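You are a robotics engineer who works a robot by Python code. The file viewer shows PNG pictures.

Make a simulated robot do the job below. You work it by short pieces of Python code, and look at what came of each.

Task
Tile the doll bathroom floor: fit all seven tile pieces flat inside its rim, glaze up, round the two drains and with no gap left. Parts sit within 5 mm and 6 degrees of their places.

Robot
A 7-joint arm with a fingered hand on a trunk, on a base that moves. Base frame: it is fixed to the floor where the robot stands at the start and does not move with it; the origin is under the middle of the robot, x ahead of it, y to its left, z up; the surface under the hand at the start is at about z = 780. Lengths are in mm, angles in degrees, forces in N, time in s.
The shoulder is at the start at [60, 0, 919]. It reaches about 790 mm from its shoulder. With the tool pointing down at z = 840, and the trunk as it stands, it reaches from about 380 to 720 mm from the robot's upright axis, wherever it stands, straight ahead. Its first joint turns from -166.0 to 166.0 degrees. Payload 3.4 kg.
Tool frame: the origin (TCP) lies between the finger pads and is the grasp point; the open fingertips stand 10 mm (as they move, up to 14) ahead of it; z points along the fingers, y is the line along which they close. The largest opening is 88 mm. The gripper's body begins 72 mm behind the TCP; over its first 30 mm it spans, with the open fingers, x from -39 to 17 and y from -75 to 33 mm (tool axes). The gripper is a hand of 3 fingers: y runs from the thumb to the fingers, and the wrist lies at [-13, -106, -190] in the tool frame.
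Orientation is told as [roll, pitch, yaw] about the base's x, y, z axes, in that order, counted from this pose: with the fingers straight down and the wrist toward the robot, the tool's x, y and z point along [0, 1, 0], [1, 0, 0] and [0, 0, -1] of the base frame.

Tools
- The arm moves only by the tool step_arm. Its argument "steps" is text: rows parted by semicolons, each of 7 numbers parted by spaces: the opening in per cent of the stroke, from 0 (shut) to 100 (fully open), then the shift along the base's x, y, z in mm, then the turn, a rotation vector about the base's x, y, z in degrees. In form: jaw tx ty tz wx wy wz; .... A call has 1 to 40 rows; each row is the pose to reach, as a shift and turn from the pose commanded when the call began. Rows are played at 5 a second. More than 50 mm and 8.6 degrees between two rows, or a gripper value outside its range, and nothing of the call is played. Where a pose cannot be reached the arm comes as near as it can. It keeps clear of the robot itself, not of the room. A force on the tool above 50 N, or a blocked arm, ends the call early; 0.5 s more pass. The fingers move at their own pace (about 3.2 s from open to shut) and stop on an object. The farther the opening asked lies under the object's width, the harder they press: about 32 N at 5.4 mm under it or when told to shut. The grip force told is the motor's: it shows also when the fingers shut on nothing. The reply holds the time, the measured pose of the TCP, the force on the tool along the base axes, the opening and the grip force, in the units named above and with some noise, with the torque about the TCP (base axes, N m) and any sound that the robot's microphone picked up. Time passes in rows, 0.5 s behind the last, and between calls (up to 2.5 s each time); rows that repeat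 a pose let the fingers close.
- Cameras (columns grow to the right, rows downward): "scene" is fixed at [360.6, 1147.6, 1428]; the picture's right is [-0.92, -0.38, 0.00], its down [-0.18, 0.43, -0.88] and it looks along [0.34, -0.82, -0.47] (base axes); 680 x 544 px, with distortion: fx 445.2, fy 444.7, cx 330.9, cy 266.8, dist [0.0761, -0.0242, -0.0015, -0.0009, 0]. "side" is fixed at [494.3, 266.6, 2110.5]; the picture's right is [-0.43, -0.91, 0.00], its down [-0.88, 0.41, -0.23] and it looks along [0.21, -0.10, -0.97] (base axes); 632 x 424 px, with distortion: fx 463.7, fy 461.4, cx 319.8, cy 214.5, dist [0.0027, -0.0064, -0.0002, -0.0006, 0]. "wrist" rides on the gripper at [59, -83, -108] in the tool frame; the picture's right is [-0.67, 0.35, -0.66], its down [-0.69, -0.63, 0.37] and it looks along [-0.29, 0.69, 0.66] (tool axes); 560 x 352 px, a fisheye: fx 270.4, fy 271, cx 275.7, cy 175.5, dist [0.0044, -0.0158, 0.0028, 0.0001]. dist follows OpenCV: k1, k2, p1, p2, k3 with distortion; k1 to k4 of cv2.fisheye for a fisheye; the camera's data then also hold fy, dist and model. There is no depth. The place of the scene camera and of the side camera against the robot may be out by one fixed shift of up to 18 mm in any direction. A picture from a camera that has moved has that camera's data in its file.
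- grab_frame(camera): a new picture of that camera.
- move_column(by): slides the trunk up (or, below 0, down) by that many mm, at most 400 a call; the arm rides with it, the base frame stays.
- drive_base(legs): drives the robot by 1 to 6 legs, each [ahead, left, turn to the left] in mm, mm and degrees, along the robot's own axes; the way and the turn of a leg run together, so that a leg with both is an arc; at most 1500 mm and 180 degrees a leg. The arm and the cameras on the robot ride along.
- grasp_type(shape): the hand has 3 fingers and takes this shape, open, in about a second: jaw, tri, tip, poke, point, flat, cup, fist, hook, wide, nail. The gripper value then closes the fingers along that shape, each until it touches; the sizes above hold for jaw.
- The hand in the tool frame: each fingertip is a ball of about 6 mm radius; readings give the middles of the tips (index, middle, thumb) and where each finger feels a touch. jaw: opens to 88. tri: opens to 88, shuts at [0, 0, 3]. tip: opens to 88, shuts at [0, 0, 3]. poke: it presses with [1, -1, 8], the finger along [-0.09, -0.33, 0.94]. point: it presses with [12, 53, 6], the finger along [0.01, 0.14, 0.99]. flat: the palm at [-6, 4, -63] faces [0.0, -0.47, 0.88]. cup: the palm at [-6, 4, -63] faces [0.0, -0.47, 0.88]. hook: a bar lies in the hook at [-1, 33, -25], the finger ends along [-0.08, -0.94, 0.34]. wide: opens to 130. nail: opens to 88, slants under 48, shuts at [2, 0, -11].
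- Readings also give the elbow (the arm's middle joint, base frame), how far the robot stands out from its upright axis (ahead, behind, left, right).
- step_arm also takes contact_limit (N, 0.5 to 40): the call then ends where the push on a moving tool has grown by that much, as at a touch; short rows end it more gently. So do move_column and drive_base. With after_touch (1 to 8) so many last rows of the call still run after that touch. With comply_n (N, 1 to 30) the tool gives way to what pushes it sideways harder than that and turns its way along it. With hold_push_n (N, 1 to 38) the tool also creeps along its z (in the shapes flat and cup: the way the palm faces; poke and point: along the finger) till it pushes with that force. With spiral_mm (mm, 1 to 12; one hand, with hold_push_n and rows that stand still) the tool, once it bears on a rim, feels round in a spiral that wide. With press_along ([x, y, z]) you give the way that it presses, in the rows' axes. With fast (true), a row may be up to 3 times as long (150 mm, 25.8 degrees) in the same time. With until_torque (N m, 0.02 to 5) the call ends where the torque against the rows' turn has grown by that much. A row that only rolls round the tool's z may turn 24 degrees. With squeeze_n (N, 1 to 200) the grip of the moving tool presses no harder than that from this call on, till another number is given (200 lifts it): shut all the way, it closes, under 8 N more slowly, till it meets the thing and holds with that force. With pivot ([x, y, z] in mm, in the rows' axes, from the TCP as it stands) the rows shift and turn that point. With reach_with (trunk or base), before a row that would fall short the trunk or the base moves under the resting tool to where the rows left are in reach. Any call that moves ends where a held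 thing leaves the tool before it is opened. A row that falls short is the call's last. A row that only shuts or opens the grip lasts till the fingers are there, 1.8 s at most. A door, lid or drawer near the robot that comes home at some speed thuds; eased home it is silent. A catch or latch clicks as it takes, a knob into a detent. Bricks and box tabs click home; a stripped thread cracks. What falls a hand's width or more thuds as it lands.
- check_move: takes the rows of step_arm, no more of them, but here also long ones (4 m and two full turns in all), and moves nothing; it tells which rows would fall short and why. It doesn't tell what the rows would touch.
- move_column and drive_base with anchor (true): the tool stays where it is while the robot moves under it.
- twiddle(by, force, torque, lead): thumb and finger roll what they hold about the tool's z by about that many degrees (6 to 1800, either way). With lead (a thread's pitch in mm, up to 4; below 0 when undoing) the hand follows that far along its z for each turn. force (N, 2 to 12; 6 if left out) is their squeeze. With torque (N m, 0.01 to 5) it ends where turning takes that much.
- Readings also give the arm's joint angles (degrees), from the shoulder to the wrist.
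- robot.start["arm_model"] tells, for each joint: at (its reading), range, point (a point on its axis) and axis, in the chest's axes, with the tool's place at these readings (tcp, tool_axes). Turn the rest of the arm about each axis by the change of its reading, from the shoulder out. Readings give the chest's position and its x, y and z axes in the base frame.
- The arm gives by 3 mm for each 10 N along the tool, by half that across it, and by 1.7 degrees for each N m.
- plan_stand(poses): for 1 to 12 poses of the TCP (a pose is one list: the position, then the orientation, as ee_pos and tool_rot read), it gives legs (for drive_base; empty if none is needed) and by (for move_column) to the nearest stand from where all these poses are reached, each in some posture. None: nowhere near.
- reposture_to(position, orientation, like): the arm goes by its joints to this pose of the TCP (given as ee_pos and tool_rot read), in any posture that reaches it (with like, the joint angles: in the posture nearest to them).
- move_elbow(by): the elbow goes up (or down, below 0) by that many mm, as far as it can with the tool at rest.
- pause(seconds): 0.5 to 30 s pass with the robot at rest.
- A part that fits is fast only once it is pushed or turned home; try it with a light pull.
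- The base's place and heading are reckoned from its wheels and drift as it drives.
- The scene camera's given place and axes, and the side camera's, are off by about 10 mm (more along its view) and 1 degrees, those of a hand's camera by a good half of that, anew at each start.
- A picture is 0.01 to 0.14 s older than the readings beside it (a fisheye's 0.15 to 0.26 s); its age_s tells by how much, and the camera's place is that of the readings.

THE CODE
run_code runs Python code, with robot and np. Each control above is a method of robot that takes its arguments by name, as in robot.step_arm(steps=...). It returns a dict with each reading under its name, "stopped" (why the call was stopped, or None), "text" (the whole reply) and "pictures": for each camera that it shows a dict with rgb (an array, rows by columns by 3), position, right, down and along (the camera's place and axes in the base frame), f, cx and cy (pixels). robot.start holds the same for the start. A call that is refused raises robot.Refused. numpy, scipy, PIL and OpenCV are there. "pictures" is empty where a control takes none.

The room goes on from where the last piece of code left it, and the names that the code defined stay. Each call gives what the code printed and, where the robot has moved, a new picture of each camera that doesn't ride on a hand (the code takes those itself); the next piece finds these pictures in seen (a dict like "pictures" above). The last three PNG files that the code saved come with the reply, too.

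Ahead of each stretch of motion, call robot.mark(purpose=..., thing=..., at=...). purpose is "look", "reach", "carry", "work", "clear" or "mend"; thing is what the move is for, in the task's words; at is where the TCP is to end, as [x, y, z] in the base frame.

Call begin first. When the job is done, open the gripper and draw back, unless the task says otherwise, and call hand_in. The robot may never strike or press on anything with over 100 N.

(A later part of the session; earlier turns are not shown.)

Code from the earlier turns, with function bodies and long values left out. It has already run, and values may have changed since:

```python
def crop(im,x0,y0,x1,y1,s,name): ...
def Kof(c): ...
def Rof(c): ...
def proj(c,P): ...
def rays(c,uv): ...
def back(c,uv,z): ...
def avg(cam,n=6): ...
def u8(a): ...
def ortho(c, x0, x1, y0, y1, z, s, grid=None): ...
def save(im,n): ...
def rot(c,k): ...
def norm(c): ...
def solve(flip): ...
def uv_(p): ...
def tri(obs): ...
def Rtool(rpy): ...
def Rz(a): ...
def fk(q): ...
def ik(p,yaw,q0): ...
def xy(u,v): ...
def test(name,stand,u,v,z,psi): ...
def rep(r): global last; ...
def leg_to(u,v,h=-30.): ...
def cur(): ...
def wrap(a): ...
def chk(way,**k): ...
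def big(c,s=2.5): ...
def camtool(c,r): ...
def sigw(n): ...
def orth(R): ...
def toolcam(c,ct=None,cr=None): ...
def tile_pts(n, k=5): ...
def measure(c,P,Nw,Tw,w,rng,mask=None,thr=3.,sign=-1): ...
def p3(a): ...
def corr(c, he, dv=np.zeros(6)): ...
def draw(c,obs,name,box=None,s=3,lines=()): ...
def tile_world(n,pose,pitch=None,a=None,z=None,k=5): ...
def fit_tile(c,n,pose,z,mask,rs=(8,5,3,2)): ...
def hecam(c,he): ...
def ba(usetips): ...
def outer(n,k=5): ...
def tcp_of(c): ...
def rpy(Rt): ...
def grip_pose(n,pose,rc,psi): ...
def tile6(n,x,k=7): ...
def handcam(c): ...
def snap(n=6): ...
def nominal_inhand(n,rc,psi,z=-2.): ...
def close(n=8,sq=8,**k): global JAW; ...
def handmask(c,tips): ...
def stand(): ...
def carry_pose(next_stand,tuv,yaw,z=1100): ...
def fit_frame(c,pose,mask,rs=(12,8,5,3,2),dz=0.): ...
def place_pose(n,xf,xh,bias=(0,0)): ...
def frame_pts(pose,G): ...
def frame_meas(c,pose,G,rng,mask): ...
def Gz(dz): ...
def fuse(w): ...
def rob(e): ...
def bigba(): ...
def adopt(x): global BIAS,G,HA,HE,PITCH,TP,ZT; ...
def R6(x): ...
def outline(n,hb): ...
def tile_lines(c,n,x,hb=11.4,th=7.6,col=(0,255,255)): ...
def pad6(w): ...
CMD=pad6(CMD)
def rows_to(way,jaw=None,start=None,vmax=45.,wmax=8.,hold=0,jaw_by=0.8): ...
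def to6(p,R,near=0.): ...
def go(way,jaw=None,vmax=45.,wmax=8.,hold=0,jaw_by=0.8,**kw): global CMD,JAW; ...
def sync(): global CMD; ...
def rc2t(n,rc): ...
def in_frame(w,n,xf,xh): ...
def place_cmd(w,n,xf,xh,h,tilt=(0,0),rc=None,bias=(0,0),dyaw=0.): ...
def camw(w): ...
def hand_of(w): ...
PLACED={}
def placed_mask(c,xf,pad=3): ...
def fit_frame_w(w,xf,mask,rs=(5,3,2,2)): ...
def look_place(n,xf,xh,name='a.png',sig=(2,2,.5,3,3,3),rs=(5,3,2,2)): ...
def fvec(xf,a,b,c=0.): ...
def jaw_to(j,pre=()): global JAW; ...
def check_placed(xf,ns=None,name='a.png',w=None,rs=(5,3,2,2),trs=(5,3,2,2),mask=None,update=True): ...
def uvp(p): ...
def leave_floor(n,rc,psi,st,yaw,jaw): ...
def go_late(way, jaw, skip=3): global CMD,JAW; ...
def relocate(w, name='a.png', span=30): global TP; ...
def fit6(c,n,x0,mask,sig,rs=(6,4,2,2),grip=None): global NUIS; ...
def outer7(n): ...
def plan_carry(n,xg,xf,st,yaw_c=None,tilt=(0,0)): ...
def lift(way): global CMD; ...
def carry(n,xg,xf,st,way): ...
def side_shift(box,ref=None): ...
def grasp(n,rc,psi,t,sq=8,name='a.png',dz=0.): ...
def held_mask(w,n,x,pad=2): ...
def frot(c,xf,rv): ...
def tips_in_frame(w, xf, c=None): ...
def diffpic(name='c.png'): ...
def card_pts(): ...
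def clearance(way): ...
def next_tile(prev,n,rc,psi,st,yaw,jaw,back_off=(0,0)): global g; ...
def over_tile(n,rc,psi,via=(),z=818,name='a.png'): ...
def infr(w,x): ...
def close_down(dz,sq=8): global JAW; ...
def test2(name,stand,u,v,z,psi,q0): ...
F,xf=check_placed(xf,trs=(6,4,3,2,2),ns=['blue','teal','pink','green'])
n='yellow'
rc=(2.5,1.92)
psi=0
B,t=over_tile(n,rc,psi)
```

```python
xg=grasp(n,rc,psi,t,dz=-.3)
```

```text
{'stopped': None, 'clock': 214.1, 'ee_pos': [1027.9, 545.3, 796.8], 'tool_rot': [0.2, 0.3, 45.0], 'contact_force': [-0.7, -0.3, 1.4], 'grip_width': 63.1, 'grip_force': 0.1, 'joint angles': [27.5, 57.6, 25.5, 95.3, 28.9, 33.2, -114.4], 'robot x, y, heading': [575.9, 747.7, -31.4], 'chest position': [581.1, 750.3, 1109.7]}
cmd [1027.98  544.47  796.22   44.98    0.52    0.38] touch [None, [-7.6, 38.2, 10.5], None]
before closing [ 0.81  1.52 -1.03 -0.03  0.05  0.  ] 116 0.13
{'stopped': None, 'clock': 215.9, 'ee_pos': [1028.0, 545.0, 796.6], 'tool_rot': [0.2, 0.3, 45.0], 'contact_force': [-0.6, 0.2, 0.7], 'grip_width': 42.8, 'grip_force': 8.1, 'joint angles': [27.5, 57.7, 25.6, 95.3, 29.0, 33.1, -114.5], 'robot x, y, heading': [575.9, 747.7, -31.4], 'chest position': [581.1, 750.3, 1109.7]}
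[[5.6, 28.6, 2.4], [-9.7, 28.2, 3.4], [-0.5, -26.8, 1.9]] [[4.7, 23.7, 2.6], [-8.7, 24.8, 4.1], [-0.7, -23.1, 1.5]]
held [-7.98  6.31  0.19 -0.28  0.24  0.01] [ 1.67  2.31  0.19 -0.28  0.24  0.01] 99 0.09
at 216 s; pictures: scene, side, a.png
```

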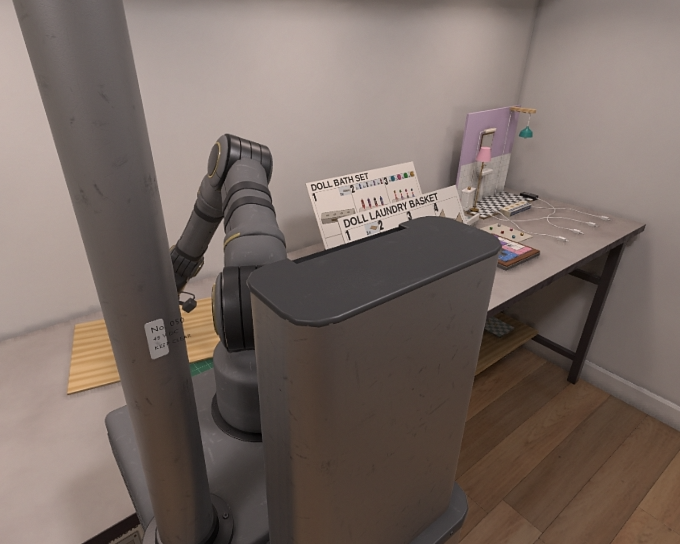

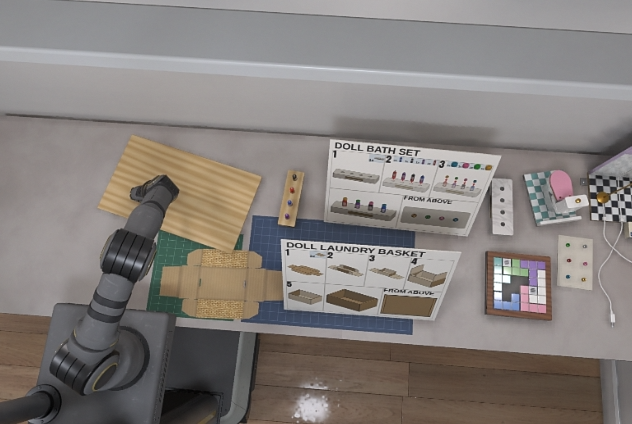

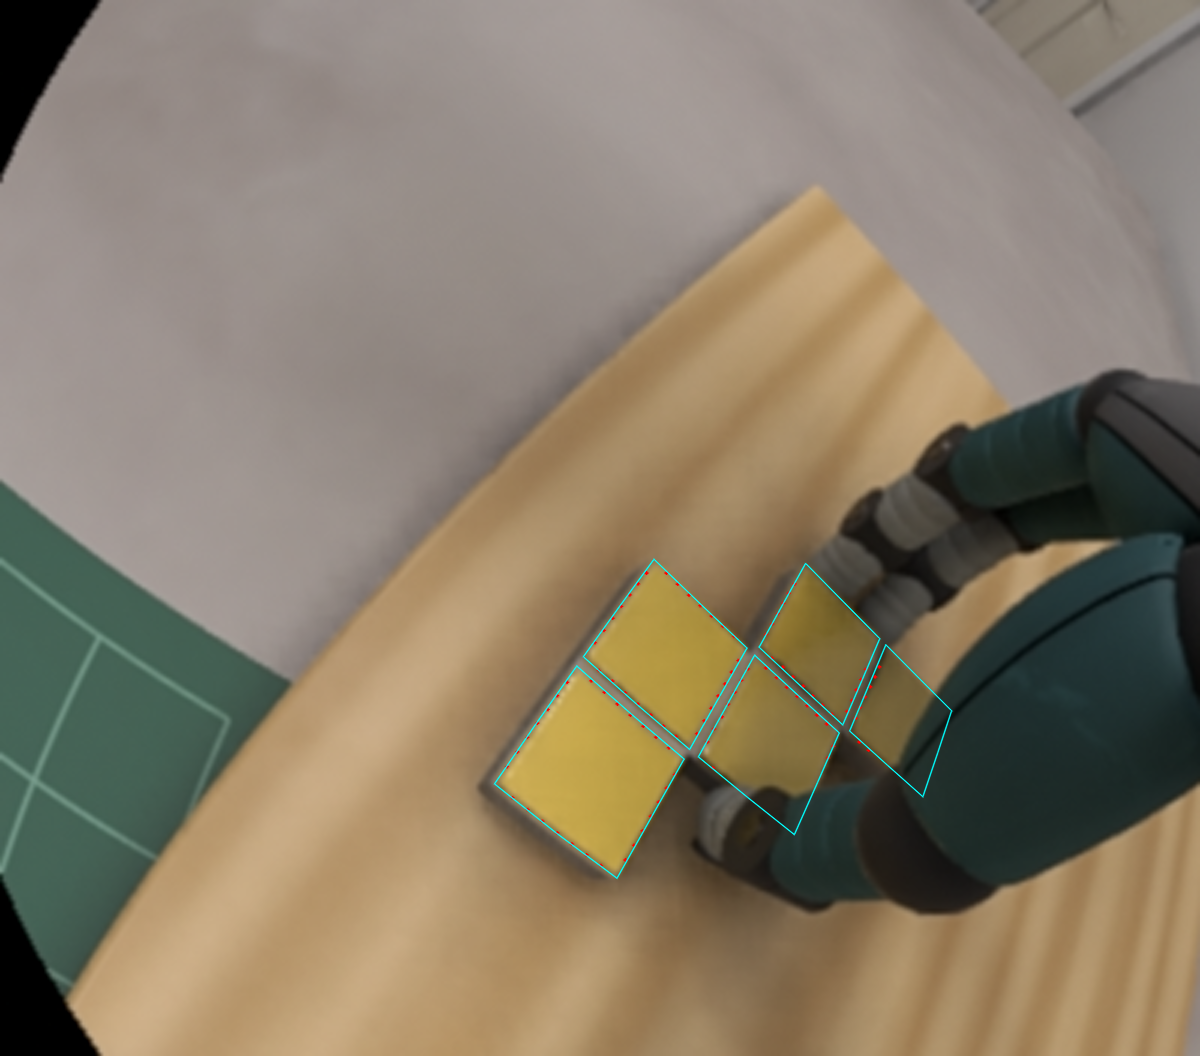

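```python
for st in [(-20,110),(-40,80),(-60,40)]:
    up,cp=plan_carry(n,xg,xf,st,tilt=(-7,0)); clearance([up,cp])
```

```text
place [ 348.1 -281.1  -31.3] [442. -69.] carry [ 886.  361. 1100.  -31.] [587. 756.]
20 rows: every row is in reach
fingertips at the last pose, as now bent (base frame): [[912.0, 351.0, 802.0], [905.0, 340.0, 804.0], [863.0, 376.0, 804.0]]
card clearance 168
place [ 348.1 -281.1  -31.3] [442. -69.] carry [ 919.  377. 1100.  -31.] [607. 786.]
20 rows: every row is in reach
fingertips at the last pose, as now bent (base frame): [[945.0, 367.0, 802.0], [937.0, 356.0, 804.0], [895.0, 392.0, 804.0]]
card clearance 203
place [ 348.1 -281.1  -31.3] [442. -69.] carry [ 956.  402. 1100.  -31.] [627. 826.]
20 rows: every row is in reach
fingertips at the last pose, as now bent (base frame): [[982.0, 392.0, 802.0], [975.0, 380.0, 804.0], [932.0, 416.0, 804.0]]
card clearance 247
at 216 s; pictures: scene, side
```

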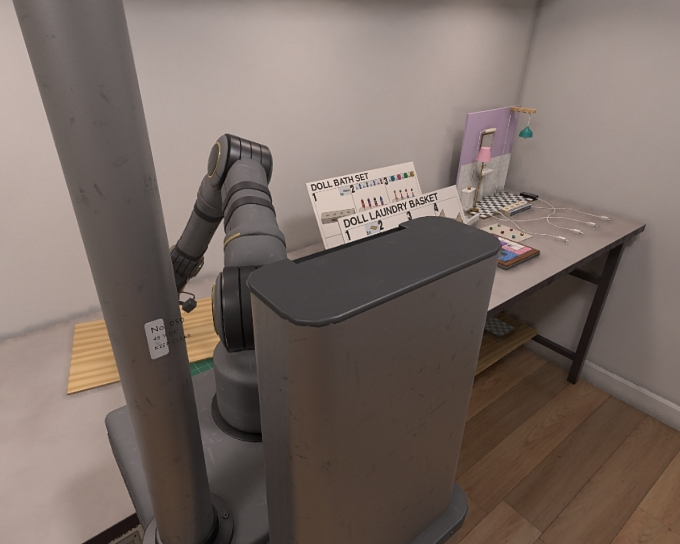

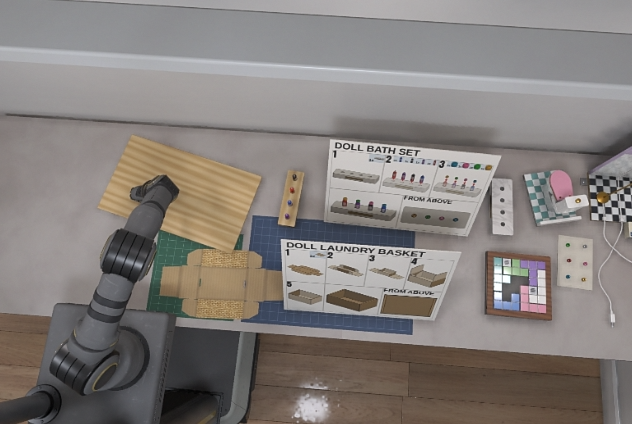

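```python
st=(-25,110)
up,cp=plan_carry(n,xg,xf,st,tilt=(-7,0))
pp=place_pose(n,xf,xg)
robot.mark(purpose='carry',thing='yellow tile piece',at=[round(pp[0]),round(pp[1]),813])
F,xf,xh=carry(n,xg,xf,st,[up,cp])
```

```text
place [ 348.1 -281.1  -31.3] [442. -69.] carry [ 891.  359. 1100.  -31.] [592. 756.]
20 rows: every row is in reach
fingertips at the last pose, as now bent (base frame): [[917.0, 349.0, 802.0], [909.0, 337.0, 804.0], [867.0, 373.0, 804.0]]
{'stopped': None, 'clock': 220.2, 'ee_pos': [889.3, 358.1, 1101.4], 'tool_rot': [-0.5, 0.2, -31.2], 'contact_force': [0.0, 0.5, -0.7], 'grip_width': 42.3, 'grip_force': 7.7, 'joint angles': [43.8, 3.9, 12.8, 106.4, 26.8, 40.3, -47.7], 'robot x, y, heading': [575.9, 747.7, -31.4], 'chest position': [580.7, 750.4, 1109.7]}
held [-8.45  6.39 -0.07 -0.38 -1.29  0.31] 99 0.07
{'stopped': None, 'clock': 224.8, 'ee_pos': [376.4, -256.7, 1100.6], 'tool_rot': [-0.5, 0.2, -28.5], 'contact_force': [0.1, -0.1, -0.3], 'grip_width': 42.3, 'grip_force': 7.8, 'joint angles': [43.8, 3.9, 12.9, 106.6, 26.9, 40.2, -47.7], 'robot x, y, heading': [51.2, 121.3, -28.7], 'chest position': [49.7, 121.0, 1109.0]}
in hand [-8.45  6.52 -0.02 -0.83 -1.16  0.08] 101 0.06 [[3.8, 26.6, 3.1], [-9.3, 26.9, 2.9], [0.5, -29.0, 1.4]]
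frame [ 342.68 -289.33  -31.7    -0.36] 68 0.08 [ 0.    0.    0.   -0.   -0.02  0.  ]
tile in frame: yaw,tilts [ 2.36 -1.66  0.18]
   (2, 3) [ 11.33  35.85 298.73]
   (2, 2) [ 10.33  35.82 298.04]
   (3, 2) [ 10.35  34.83 298.14]
   (3, 1) [  9.36  34.8  297.45]
   (4, 1) [  9.38  33.81 297.55]
at 225 s; pictures: scene, side, a.png
```

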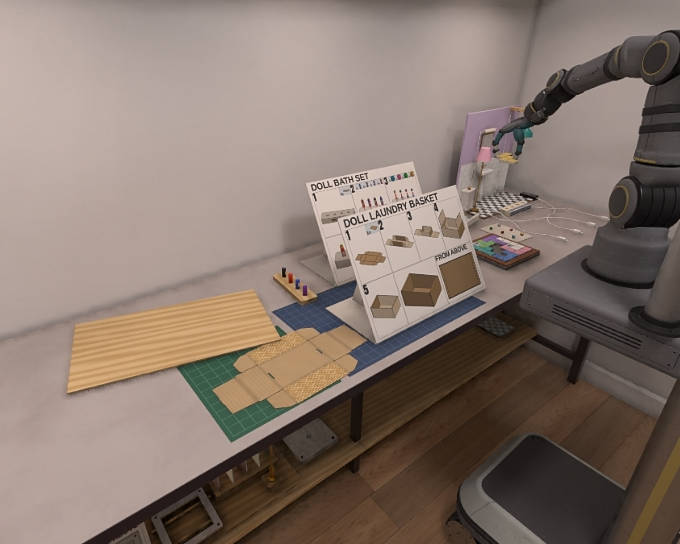

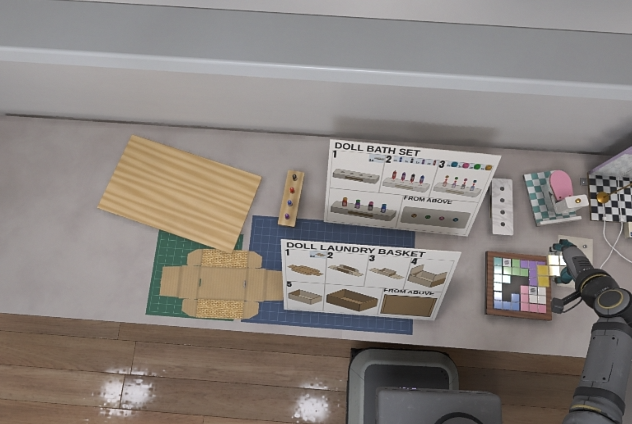

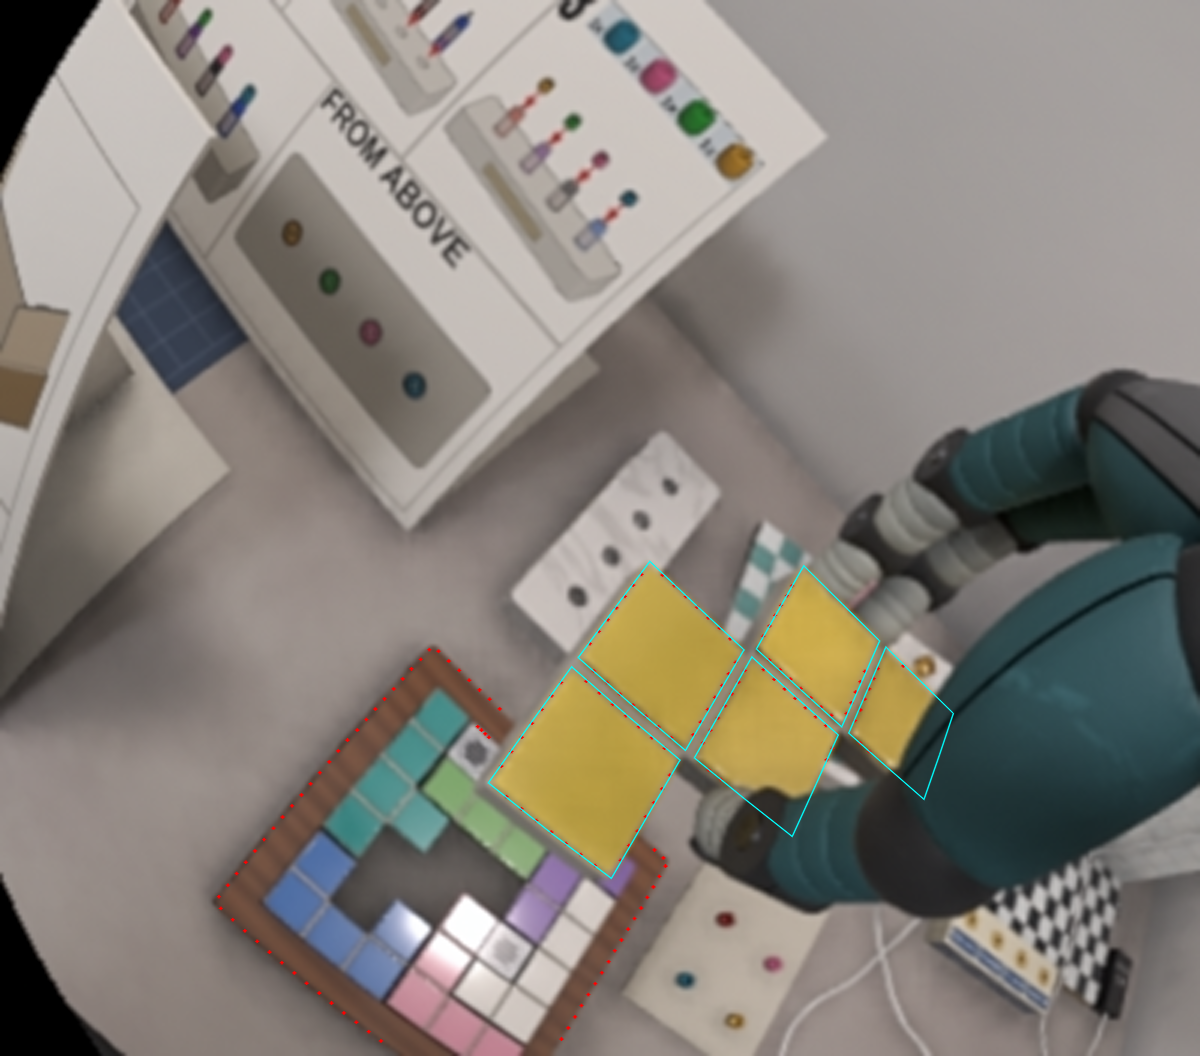

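```python
t=place_cmd(F,n,xf,xh,18,tilt=(-6,0),rc=rc,bias=(.2,-.1))
chk([t+[0,0,12,0,0,0],t]); clearance([t+[0,0,12,0,0,0],t])
go([t+[0,0,12,0,0,0],t],hold=2)
F,xf,xh=look_place(n,xf,xh,sig=(2,2,.7,3,3,3),rs=(8,5,3,2,2))
print(tips_in_frame(F,xf))
_=check_placed(xf,w=F,mask=F['fm'],trs=(4,3,2,2),name='b.png',update=False)
```

```text
8 rows: every row is in reach
fingertips at the last pose, as now bent (base frame): [[374.0, -291.0, 818.0], [367.0, -302.0, 819.0], [325.0, -265.0, 819.0]]
card clearance 126
{'stopped': None, 'clock': 226.9, 'ee_pos': [349.3, -281.2, 821.4], 'tool_rot': [-4.7, 0.1, -31.1], 'contact_force': [-0.3, 0.7, -0.2], 'grip_width': 42.3, 'grip_force': 7.8, 'joint angles': [74.7, 53.8, 43.5, 114.9, 43.3, -11.9, -98.4], 'robot x, y, heading': [51.3, 121.4, -28.7], 'chest position': [49.7, 120.8, 1109.0]}
cmd [ 349.36 -281.01  820.8   -30.85   -3.83    2.08] touch [[4.5, 22.6, 3.2], [-9.1, 22.9, 3.3], [0.6, -24.0, 1.8]]
in hand [-8.55  6.55  0.2  -0.73 -1.08  0.4 ] 101 0.11 [[3.8, 26.6, 3.1], [-9.3, 26.9, 2.9], [0.5, -29.0, 1.4]]
frame [ 341.58 -287.73  -31.71   -0.44] 55 0.07 [0.   0.   0.   0.02 0.   0.  ]
tile in frame: yaw,tilts [-0.05 -5.76  0.53]
   (2, 3) [ 1.57 -1.38 20.86]
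   (2, 2) [ 1.58 -1.5  18.43]
   (3, 2) [ 1.58 -1.47 18.65]
   (3, 1) [ 1.59 -1.59 16.22]
   (4, 1) [ 1.59 -1.56 16.44]
[[ 28.6  14.5  24. ]
 [ 29.    1.5  25.3]
 [-27.   10.7  26.2]]
frame [ 341.58 -287.73  -31.71   -0.44] 55 0.07
   pink free [ 0.38 -1.51  6.66] yaw -0.24 tilt [-1.25 -1.21] 41 0.08
   pink flat [ 0.02 -0.9   7.3 ] yaw -0.79 tilt [-0. -0.] 39 0.1
   white free [ 0.58 -0.59  7.89] yaw 0.06 tilt [-0.31  0.06] 59 0.08
   white flat [ 0.79 -1.17  7.3 ] yaw 0.08 tilt [-0. -0.] 59 0.13
   purple free [-0.04 -1.02  7.63] yaw 1.06 tilt [ 0.06 -0.04] 1 0.0
   purple flat [-0.04 -1.28  7.3 ] yaw 1.03 tilt [ 0. -0.] 1 0.0
   green free [ 0.09 -0.62  8.  ] yaw 0.68 tilt [ 1.24 -0.94] 52 0.05
   green flat [ 1.09 -1.13  7.3 ] yaw 0.21 tilt [-0. -0.] 52 0.14
   teal free [1.02 0.8  6.72] yaw 0.11 tilt [-0.4  -0.33] 128 0.1
   teal flat [0.63 0.87 7.3 ] yaw 0.09 tilt [-0. -0.] 128 0.11
   blue free [-0.4  -0.01  6.71] yaw -0.5 tilt [-0.49 -0.61] 123 0.07
   blue flat [-0.49  0.1   7.3 ] yaw -0.46 tilt [-0. -0.] 123 0.09
at 227 s; pictures: scene, side, a.png, b.png
```

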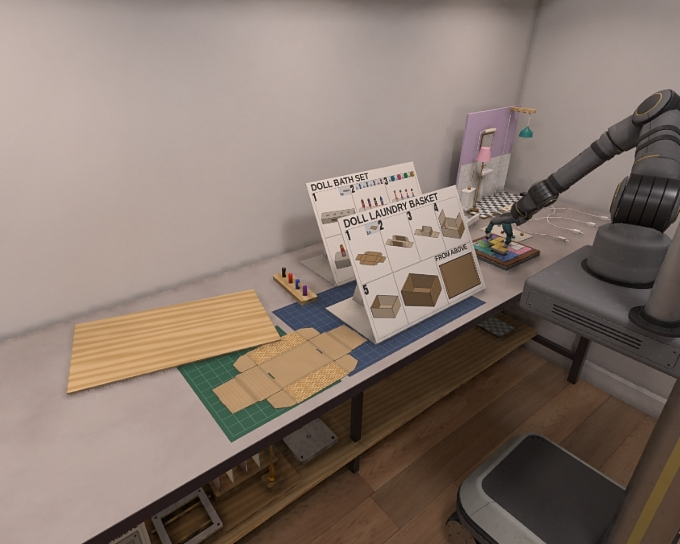

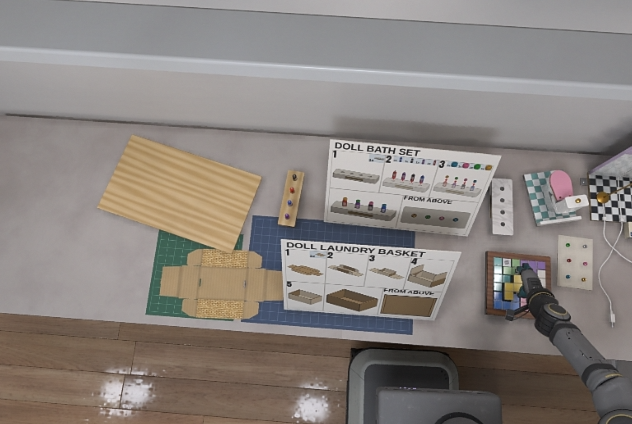

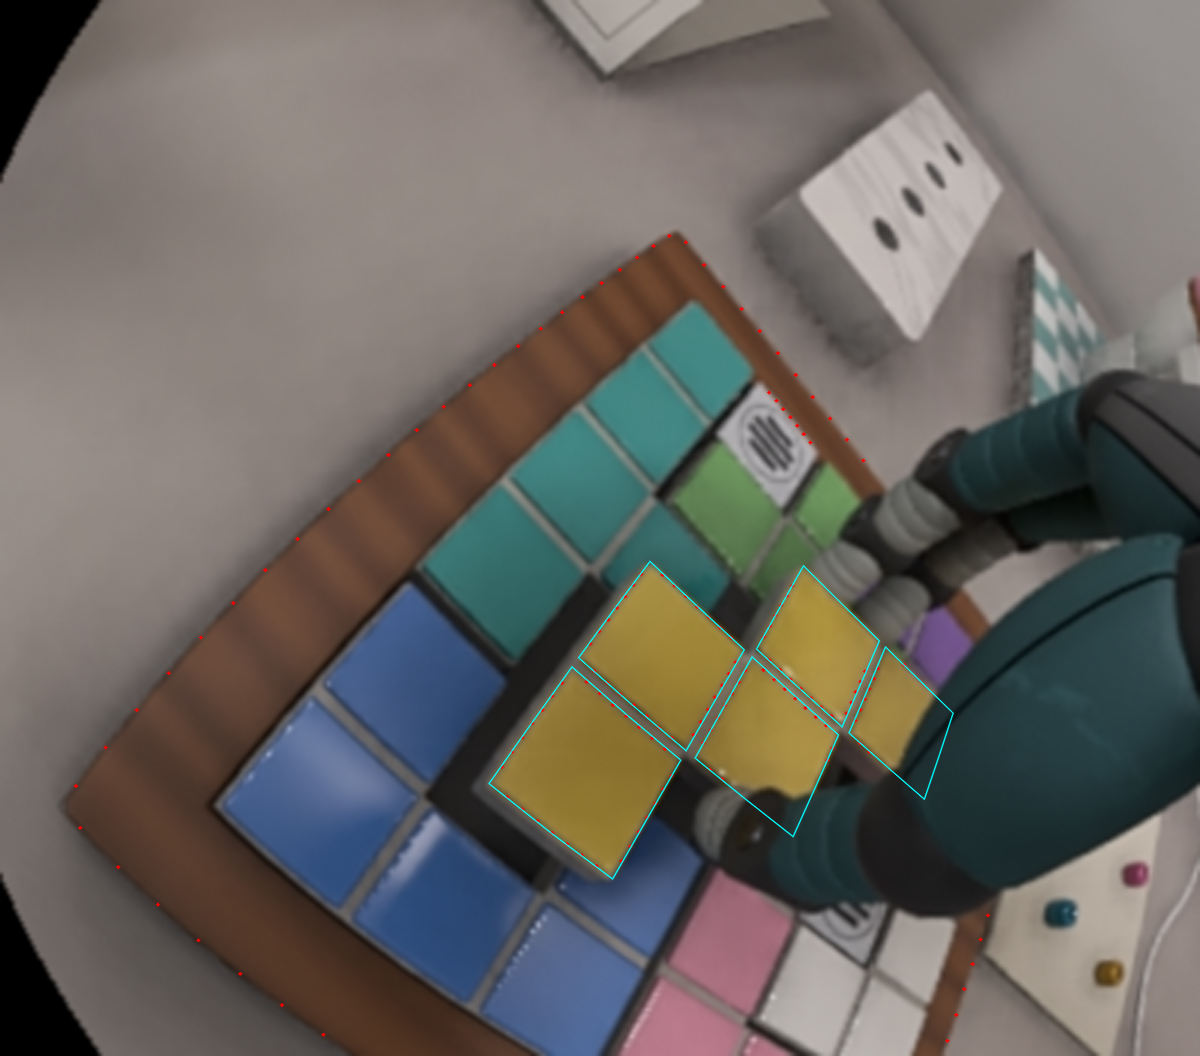

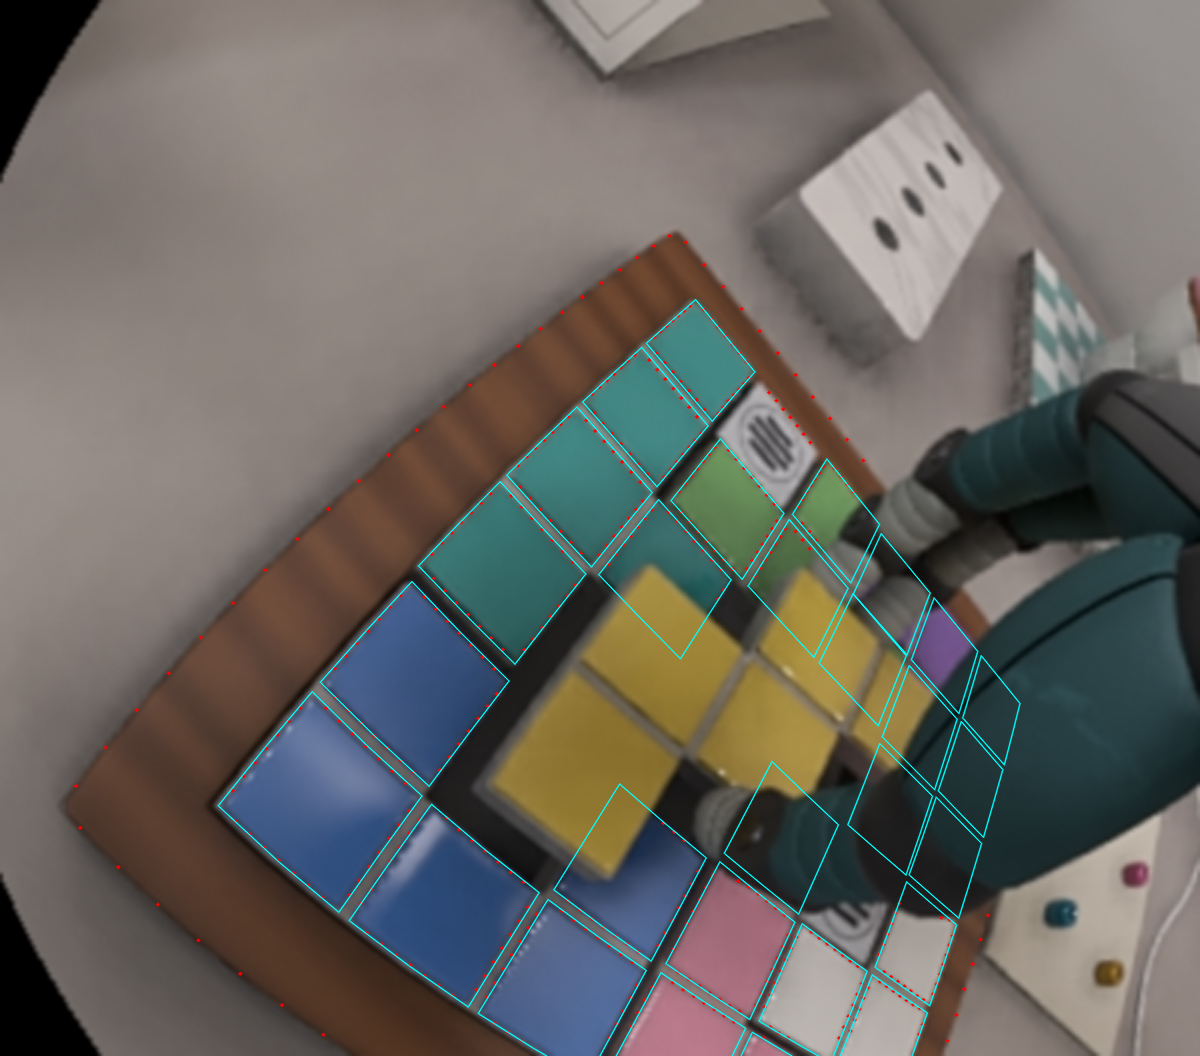

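```python
t=place_cmd(F,n,xf,xh,12.5,tilt=(-6,0),rc=rc,bias=(.2,0.))
go([t],vmax=3,hold=2)
F,xf,xh=look_place(n,xf,xh,sig=(2,2,.7,3,3,3))
print(tips_in_frame(F,xf))
```

```text
{'stopped': None, 'clock': 228.2, 'ee_pos': [350.2, -278.9, 814.9], 'tool_rot': [-5.1, -0.3, -31.1], 'contact_force': [-0.1, -0.5, 0.0], 'grip_width': 42.3, 'grip_force': 7.9, 'joint angles': [76.2, 55.9, 45.1, 115.5, 40.7, -14.1, -98.0], 'robot x, y, heading': [51.3, 121.4, -28.7], 'chest position': [49.7, 120.8, 1109.0]}
cmd [ 348.93 -278.95  814.98  -30.79   -4.31    1.75] touch [[5.6, 23.1, 3.7], [-9.9, 23.6, 3.5], [0.0, -24.0, 1.6]]
in hand [-9.08  6.46  0.22 -0.3  -0.66 -0.09] 98 0.13 [[4.6, 26.2, 3.0], [-9.8, 27.6, 3.6], [-0.3, -27.7, 2.5]]
frame [ 342.08 -287.18  -31.73    0.15] 53 0.07 [ 0.    0.    0.    0.03 -0.02  0.  ]
tile in frame: yaw,tilts [ 0.41 -5.74 -0.45]
   (2, 3) [ 0.27  0.81 13.96]
   (2, 2) [ 0.1   0.69 11.55]
   (3, 2) [ 0.11  0.51 11.38]
   (3, 1) [-0.06  0.39  8.96]
   (4, 1) [-0.06  0.21  8.79]
[[ 27.1  17.4  17.1]
 [ 28.6   3.   17.8]
 [-26.8  11.9  17.8]]
at 228 s; pictures: scene, side, a.png
```

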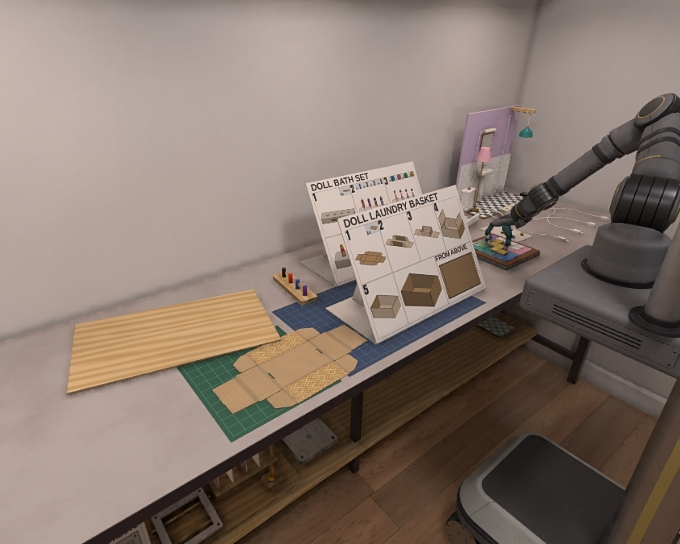

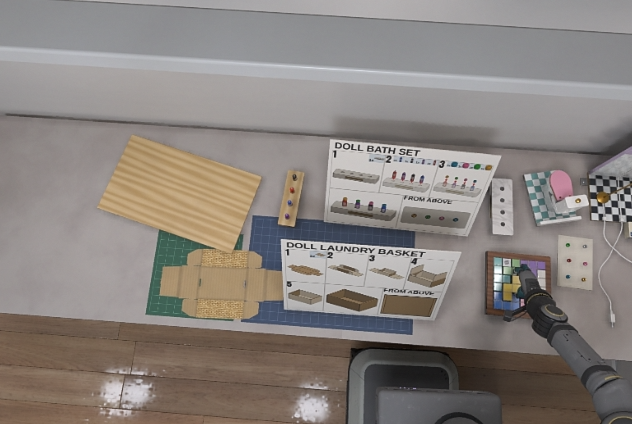

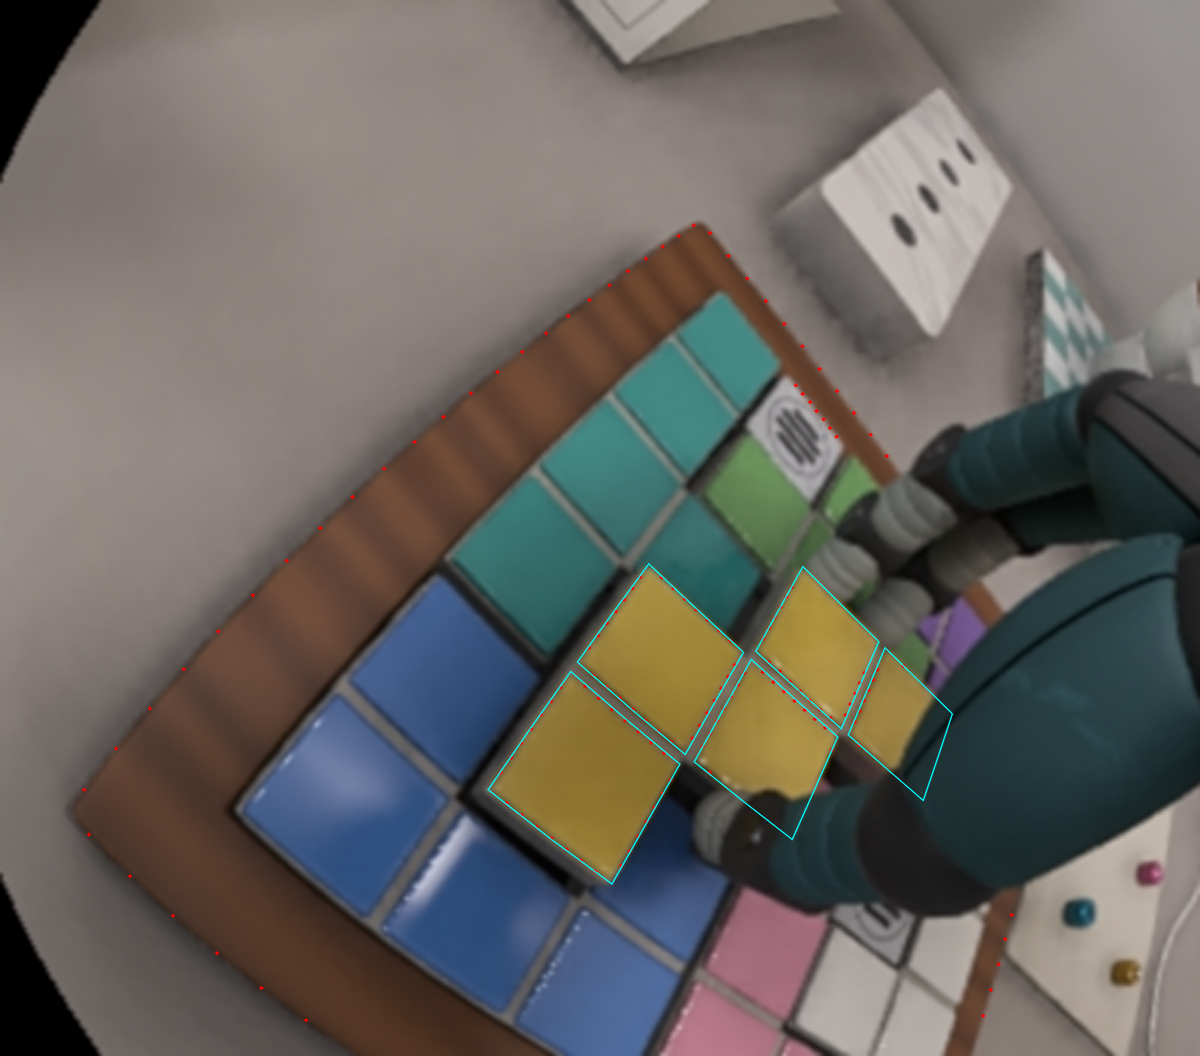

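```python
go([CMD+fvec(xf,.1,-.4,-3.2)],vmax=1.6,hold=2,contact_limit=4.)
F,xf,xh=look_place(n,xf,xh,sig=(2,2,.7,3,3,3))
print(tips_in_frame(F,xf))
```

```text
{'stopped': None, 'clock': 230.0, 'ee_pos': [349.0, -279.1, 814.2], 'tool_rot': [-5.1, -0.4, -30.9], 'contact_force': [0.4, -0.1, 2.6], 'grip_width': 42.3, 'grip_force': 8.3, 'joint angles': [76.3, 56.5, 45.0, 115.3, 40.2, -14.3, -97.8], 'robot x, y, heading': [51.3, 121.4, -28.7], 'chest position': [49.6, 121.0, 1109.0]}
cmd [ 348.8  -279.35  811.78  -30.79   -4.31    1.75] touch [[6.2, 23.3, 4.6], [-10.0, 23.2, 3.3], [0.9, -26.1, 3.4]]
in hand [-9.29  6.32  0.17 -0.07 -0.3  -0.43] 98 0.12 [[5.1, 25.5, 3.0], [-9.8, 27.6, 3.6], [0.0, -29.1, 1.7]]
frame [ 341.77 -287.37  -31.64    1.23] 54 0.06 [ 0.    0.    0.    0.03 -0.    0.  ]
tile in frame: yaw,tilts [ 0.64 -5.3  -0.85]
   (2, 3) [ 0.14  0.65 11.55]
   (2, 2) [-0.11  0.55  9.32]
   (3, 2) [-0.11  0.26  8.99]
   (3, 1) [-0.37  0.16  6.75]
   (4, 1) [-0.36 -0.13  6.42]
[[ 26.3  17.8  14.8]
 [ 28.6   2.9  15.6]
 [-28.3  12.1  16.3]]
at 230 s; pictures: scene, side, a.png
```

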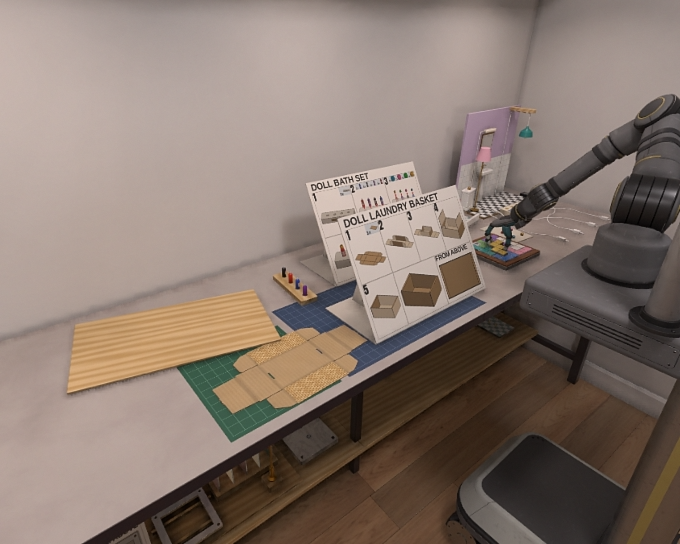

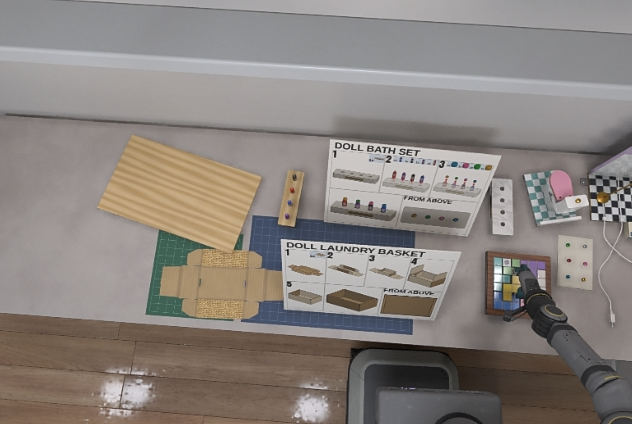

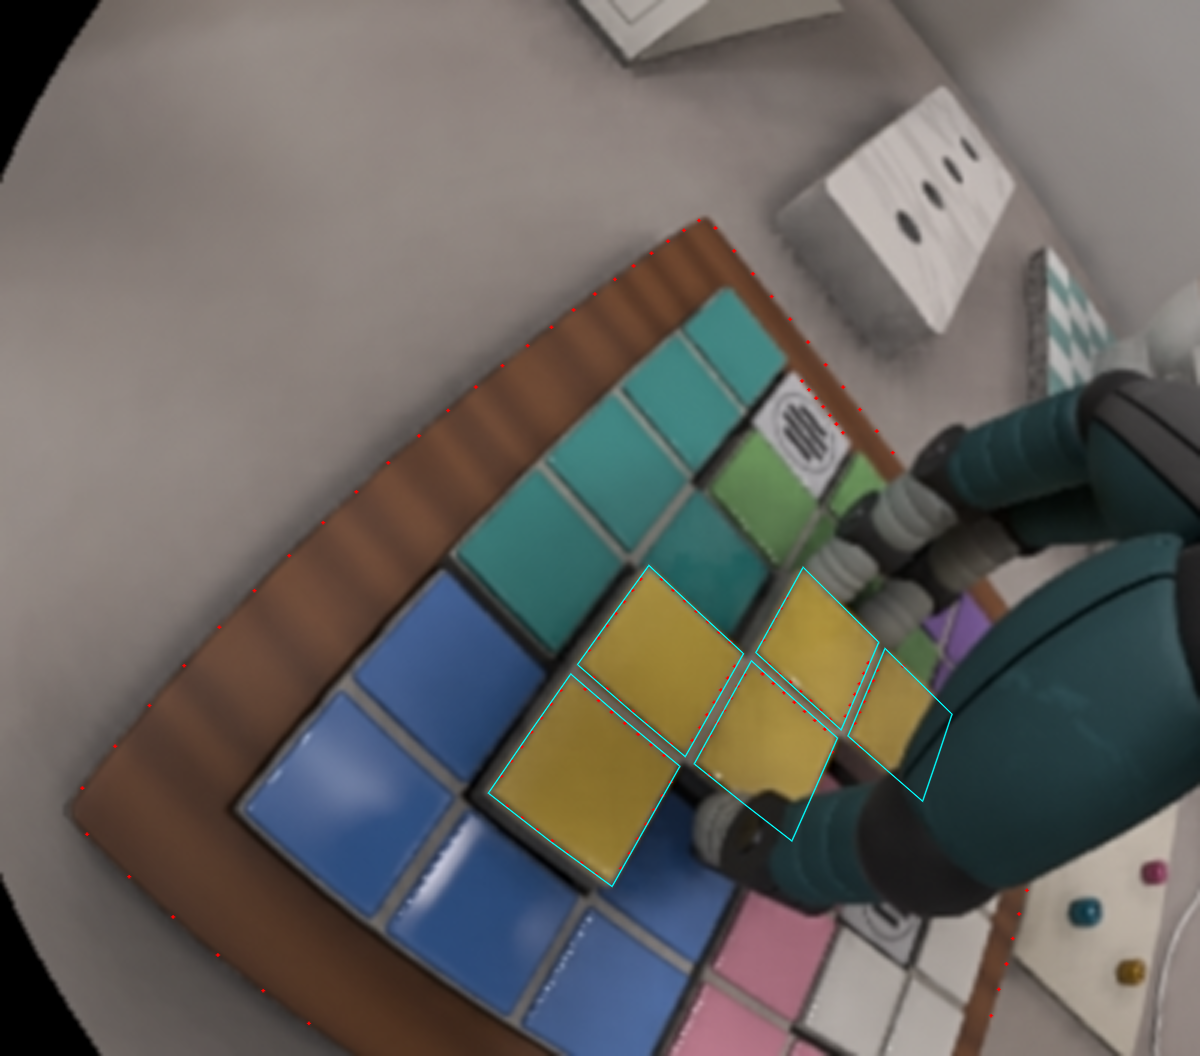

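```python
go([CMD+fvec(xf,0,0,1.1)],vmax=2.5,hold=1)
F,xf,xh=look_place(n,xf,xh,sig=(2,2,.7,3,3,3))
```

```text
{'stopped': None, 'clock': 230.4, 'ee_pos': [348.8, -279.0, 814.2], 'tool_rot': [-5.1, -0.3, -31.1], 'contact_force': [0.7, -0.2, 1.0], 'grip_width': 42.3, 'grip_force': 7.6, 'joint angles': [76.4, 56.4, 45.0, 115.4, 40.2, -14.3, -97.8], 'robot x, y, heading': [51.3, 121.4, -28.7], 'chest position': [49.7, 120.8, 1108.9]}
cmd [ 348.8  -279.35  812.88  -30.79   -4.31    1.75] touch [[6.5, 23.3, 3.9], [-10.0, 22.8, 3.0], [0.0, -24.8, 2.7]]
in hand [-9.21  6.33  0.16 -0.17 -0.29 -0.41] 98 0.12 [[5.1, 25.5, 3.0], [-9.8, 27.6, 3.6], [0.0, -29.1, 1.7]]
frame [ 341.68 -287.35  -31.76    1.11] 53 0.06 [ 0.    0.    0.    0.02 -0.    0.  ]
tile in frame: yaw,tilts [ 0.57 -5.29 -0.77]
   (2, 3) [-0.1   0.58 11.63]
   (2, 2) [-0.33  0.48  9.4 ]
   (3, 2) [-0.33  0.22  9.1 ]
   (3, 1) [-0.55  0.12  6.87]
   (4, 1) [-0.55 -0.14  6.57]
at 230 s; pictures: scene, side, a.png
```

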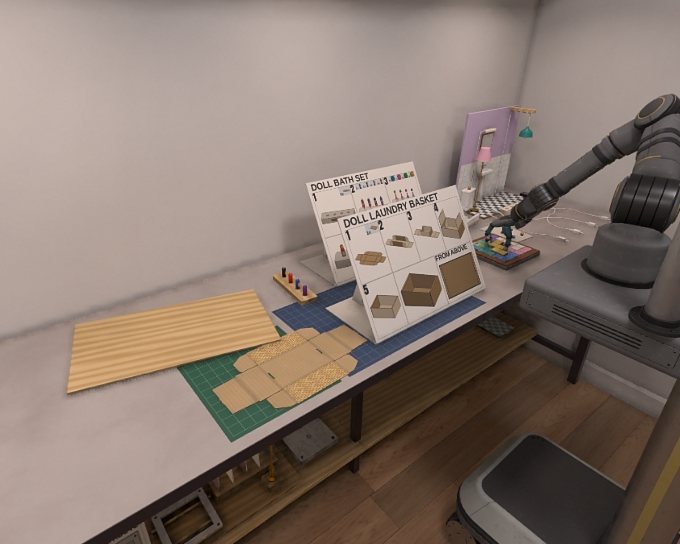

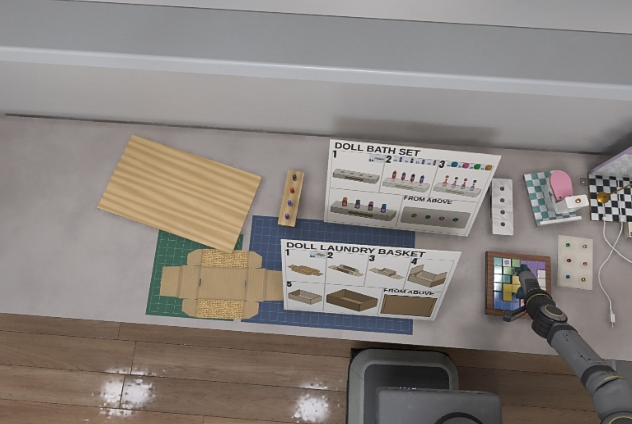

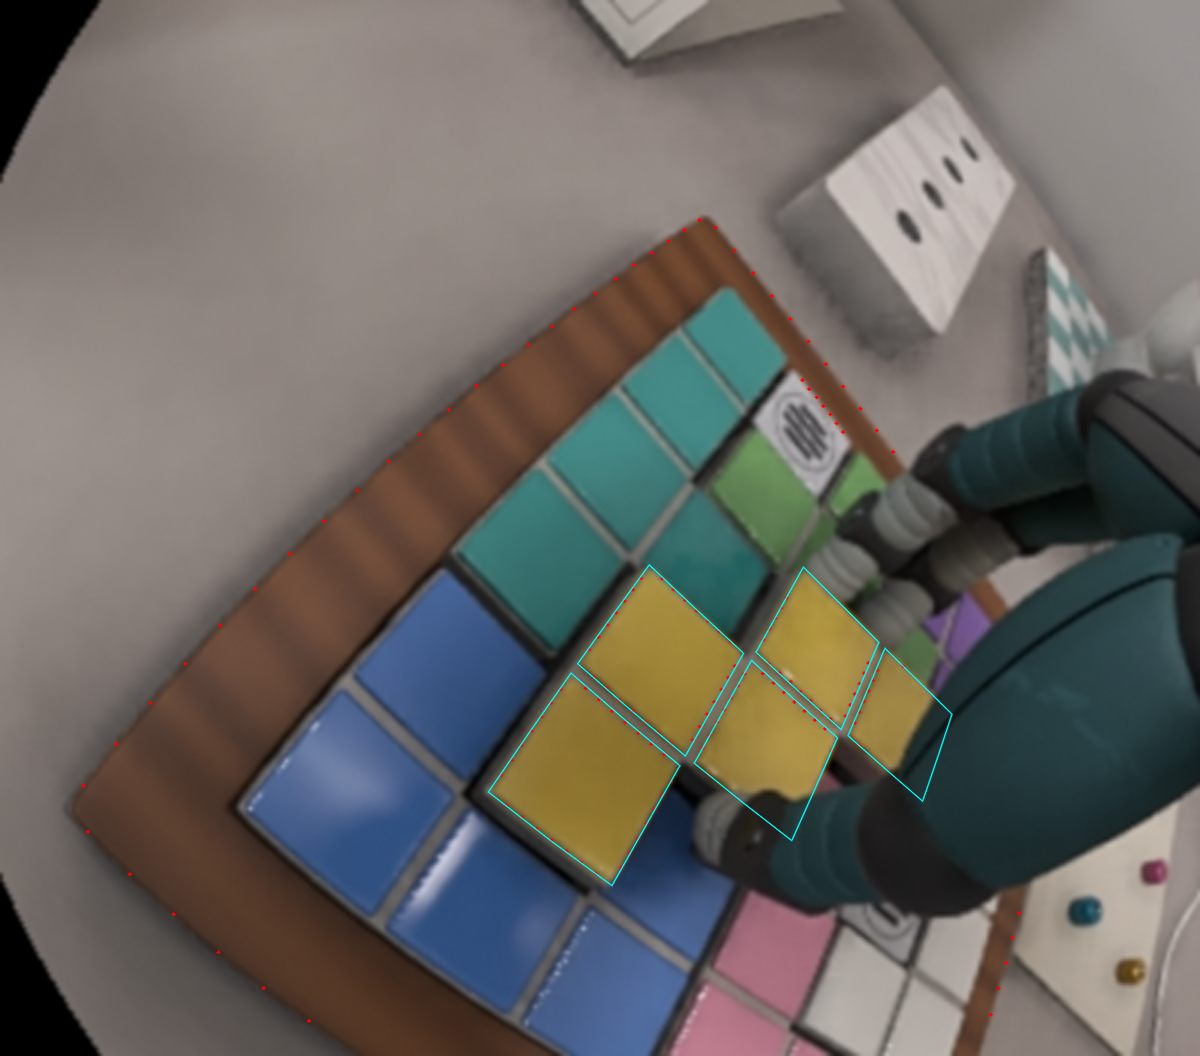

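```python
robot.mark(purpose='clear',thing='yellow tile piece',at=CMD[:3].round().tolist())
jaw_to(62,pre=(51,56))
PLACED['yellow']=np.zeros(3)
F,xf=check_placed(xf,trs=(5,3,2,2),update=False)
print(tips_in_frame(F,xf)); print(last['text'])
save(big(F,2),'b.png')
```

```text
{'stopped': None, 'clock': 231.9, 'ee_pos': [348.7, -278.9, 814.0], 'tool_rot': [-5.2, -0.3, -31.1], 'contact_force': [-0.6, -0.3, 0.7], 'grip_width': 55.8, 'grip_force': 0.0, 'joint angles': [76.4, 56.4, 45.0, 115.4, 40.1, -14.3, -97.8], 'robot x, y, heading': [51.3, 121.4, -28.7], 'chest position': [49.7, 120.8, 1109.0]}
[[4.9, 33.9, 2.8], [-10.1, 32.7, 2.9], [-0.3, -35.2, 2.7]] None
frame [ 341.86 -287.39  -31.75    1.11] 54 0.06
   pink free [-0.13  0.    8.5 ] yaw -2.53 tilt [-8.37 -1.07] 32 0.07
   pink flat [ 0.21 -1.05  7.3 ] yaw -0.3 tilt [-0.  0.] 34 0.15
   white free [ 1.05 -1.61  7.14] yaw -0.03 tilt [-0.82  0.27] 58 0.08
   white flat [ 0.99 -1.43  7.3 ] yaw 0.09 tilt [-0. -0.] 58 0.15
numpy/_core/fromnumeric.py:3860: RuntimeWarning: Mean of empty slice.
  return _methods._mean(a, axis=axis, dtype=dtype,
numpy/_core/_methods.py:144: RuntimeWarning: invalid value encountered in scalar divide
  ret = ret.dtype.type(ret / rcount)
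   purple free [-0.05 -0.65  7.3 ] yaw 1.1 tilt [0. 0.] 0 nan
   purple flat [-0.05 -0.65  7.3 ] yaw 1.1 tilt [0. 0.] 0 nan
   green free [ 1.   -0.96  7.41] yaw 0.71 tilt [ 0.45 -0.85] 59 0.06
   green flat [ 1.12 -1.14  7.3 ] yaw 0.19 tilt [ 0. -0.] 59 0.13
   teal free [0.91 0.75 6.94] yaw 0.17 tilt [-0.17 -0.32] 140 0.12
   teal flat [0.61 0.82 7.3 ] yaw 0.13 tilt [-0. -0.] 140 0.12
   blue free [-0.35 -0.07  6.91] yaw -0.43 tilt [-0.44 -0.61] 123 0.09
   blue flat [-0.42  0.03  7.3 ] yaw -0.39 tilt [-0. -0.] 123 0.11
   yellow free [-0.09 -0.53  7.4 ] yaw 0.57 tilt [ 0.13 -0.01] 123 0.18
   yellow flat [-0.04 -0.58  7.3 ] yaw 0.55 tilt [ 0. -0.] 123 0.18
[[ 34.1  17.5  15. ]
 [ 33.1   2.6  16.2]
 [-34.9  11.5  15.2]]
clock: 231.9
ee_pos: [348.7, -278.9, 814.0]
tool_rot: [-5.2, -0.3, -31.1]
contact_force: [-0.6, -0.3, 0.7]
mean force: [0.25, 0.08, 0.68]
torque: [0.04, 0.02, 0.0]
grip_width: 55.8
grip_force: 0.0
shape: jaw
fingertips: [[4.9, 33.9, 2.8], [-10.1, 32.7, 2.9], [-0.3, -35.2, 2.7]]
joint angles: [76.4, 56.4, 45.0, 115.4, 40.1, -14.3, -97.8]
elbow: [64.6, -138.3, 1234.4]
joints allow a turn about the tool's z of: [340.0, -170.0]
trunk travel left (down, up): [-582.0, 8.0]
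robot x, y, heading: [51.3, 121.4, -28.7]
stands out: [513.0, 277.0, 263.0, 288.0]
chest position: [49.7, 120.8, 1109.0]
chest axes: [[0.876, -0.4823, 0.0004], [0.4823, 0.876, 0.0001], [-0.0004, 0.0001, 1.0]]
at 232 s; pictures: scene, side, a.png, b.png
```

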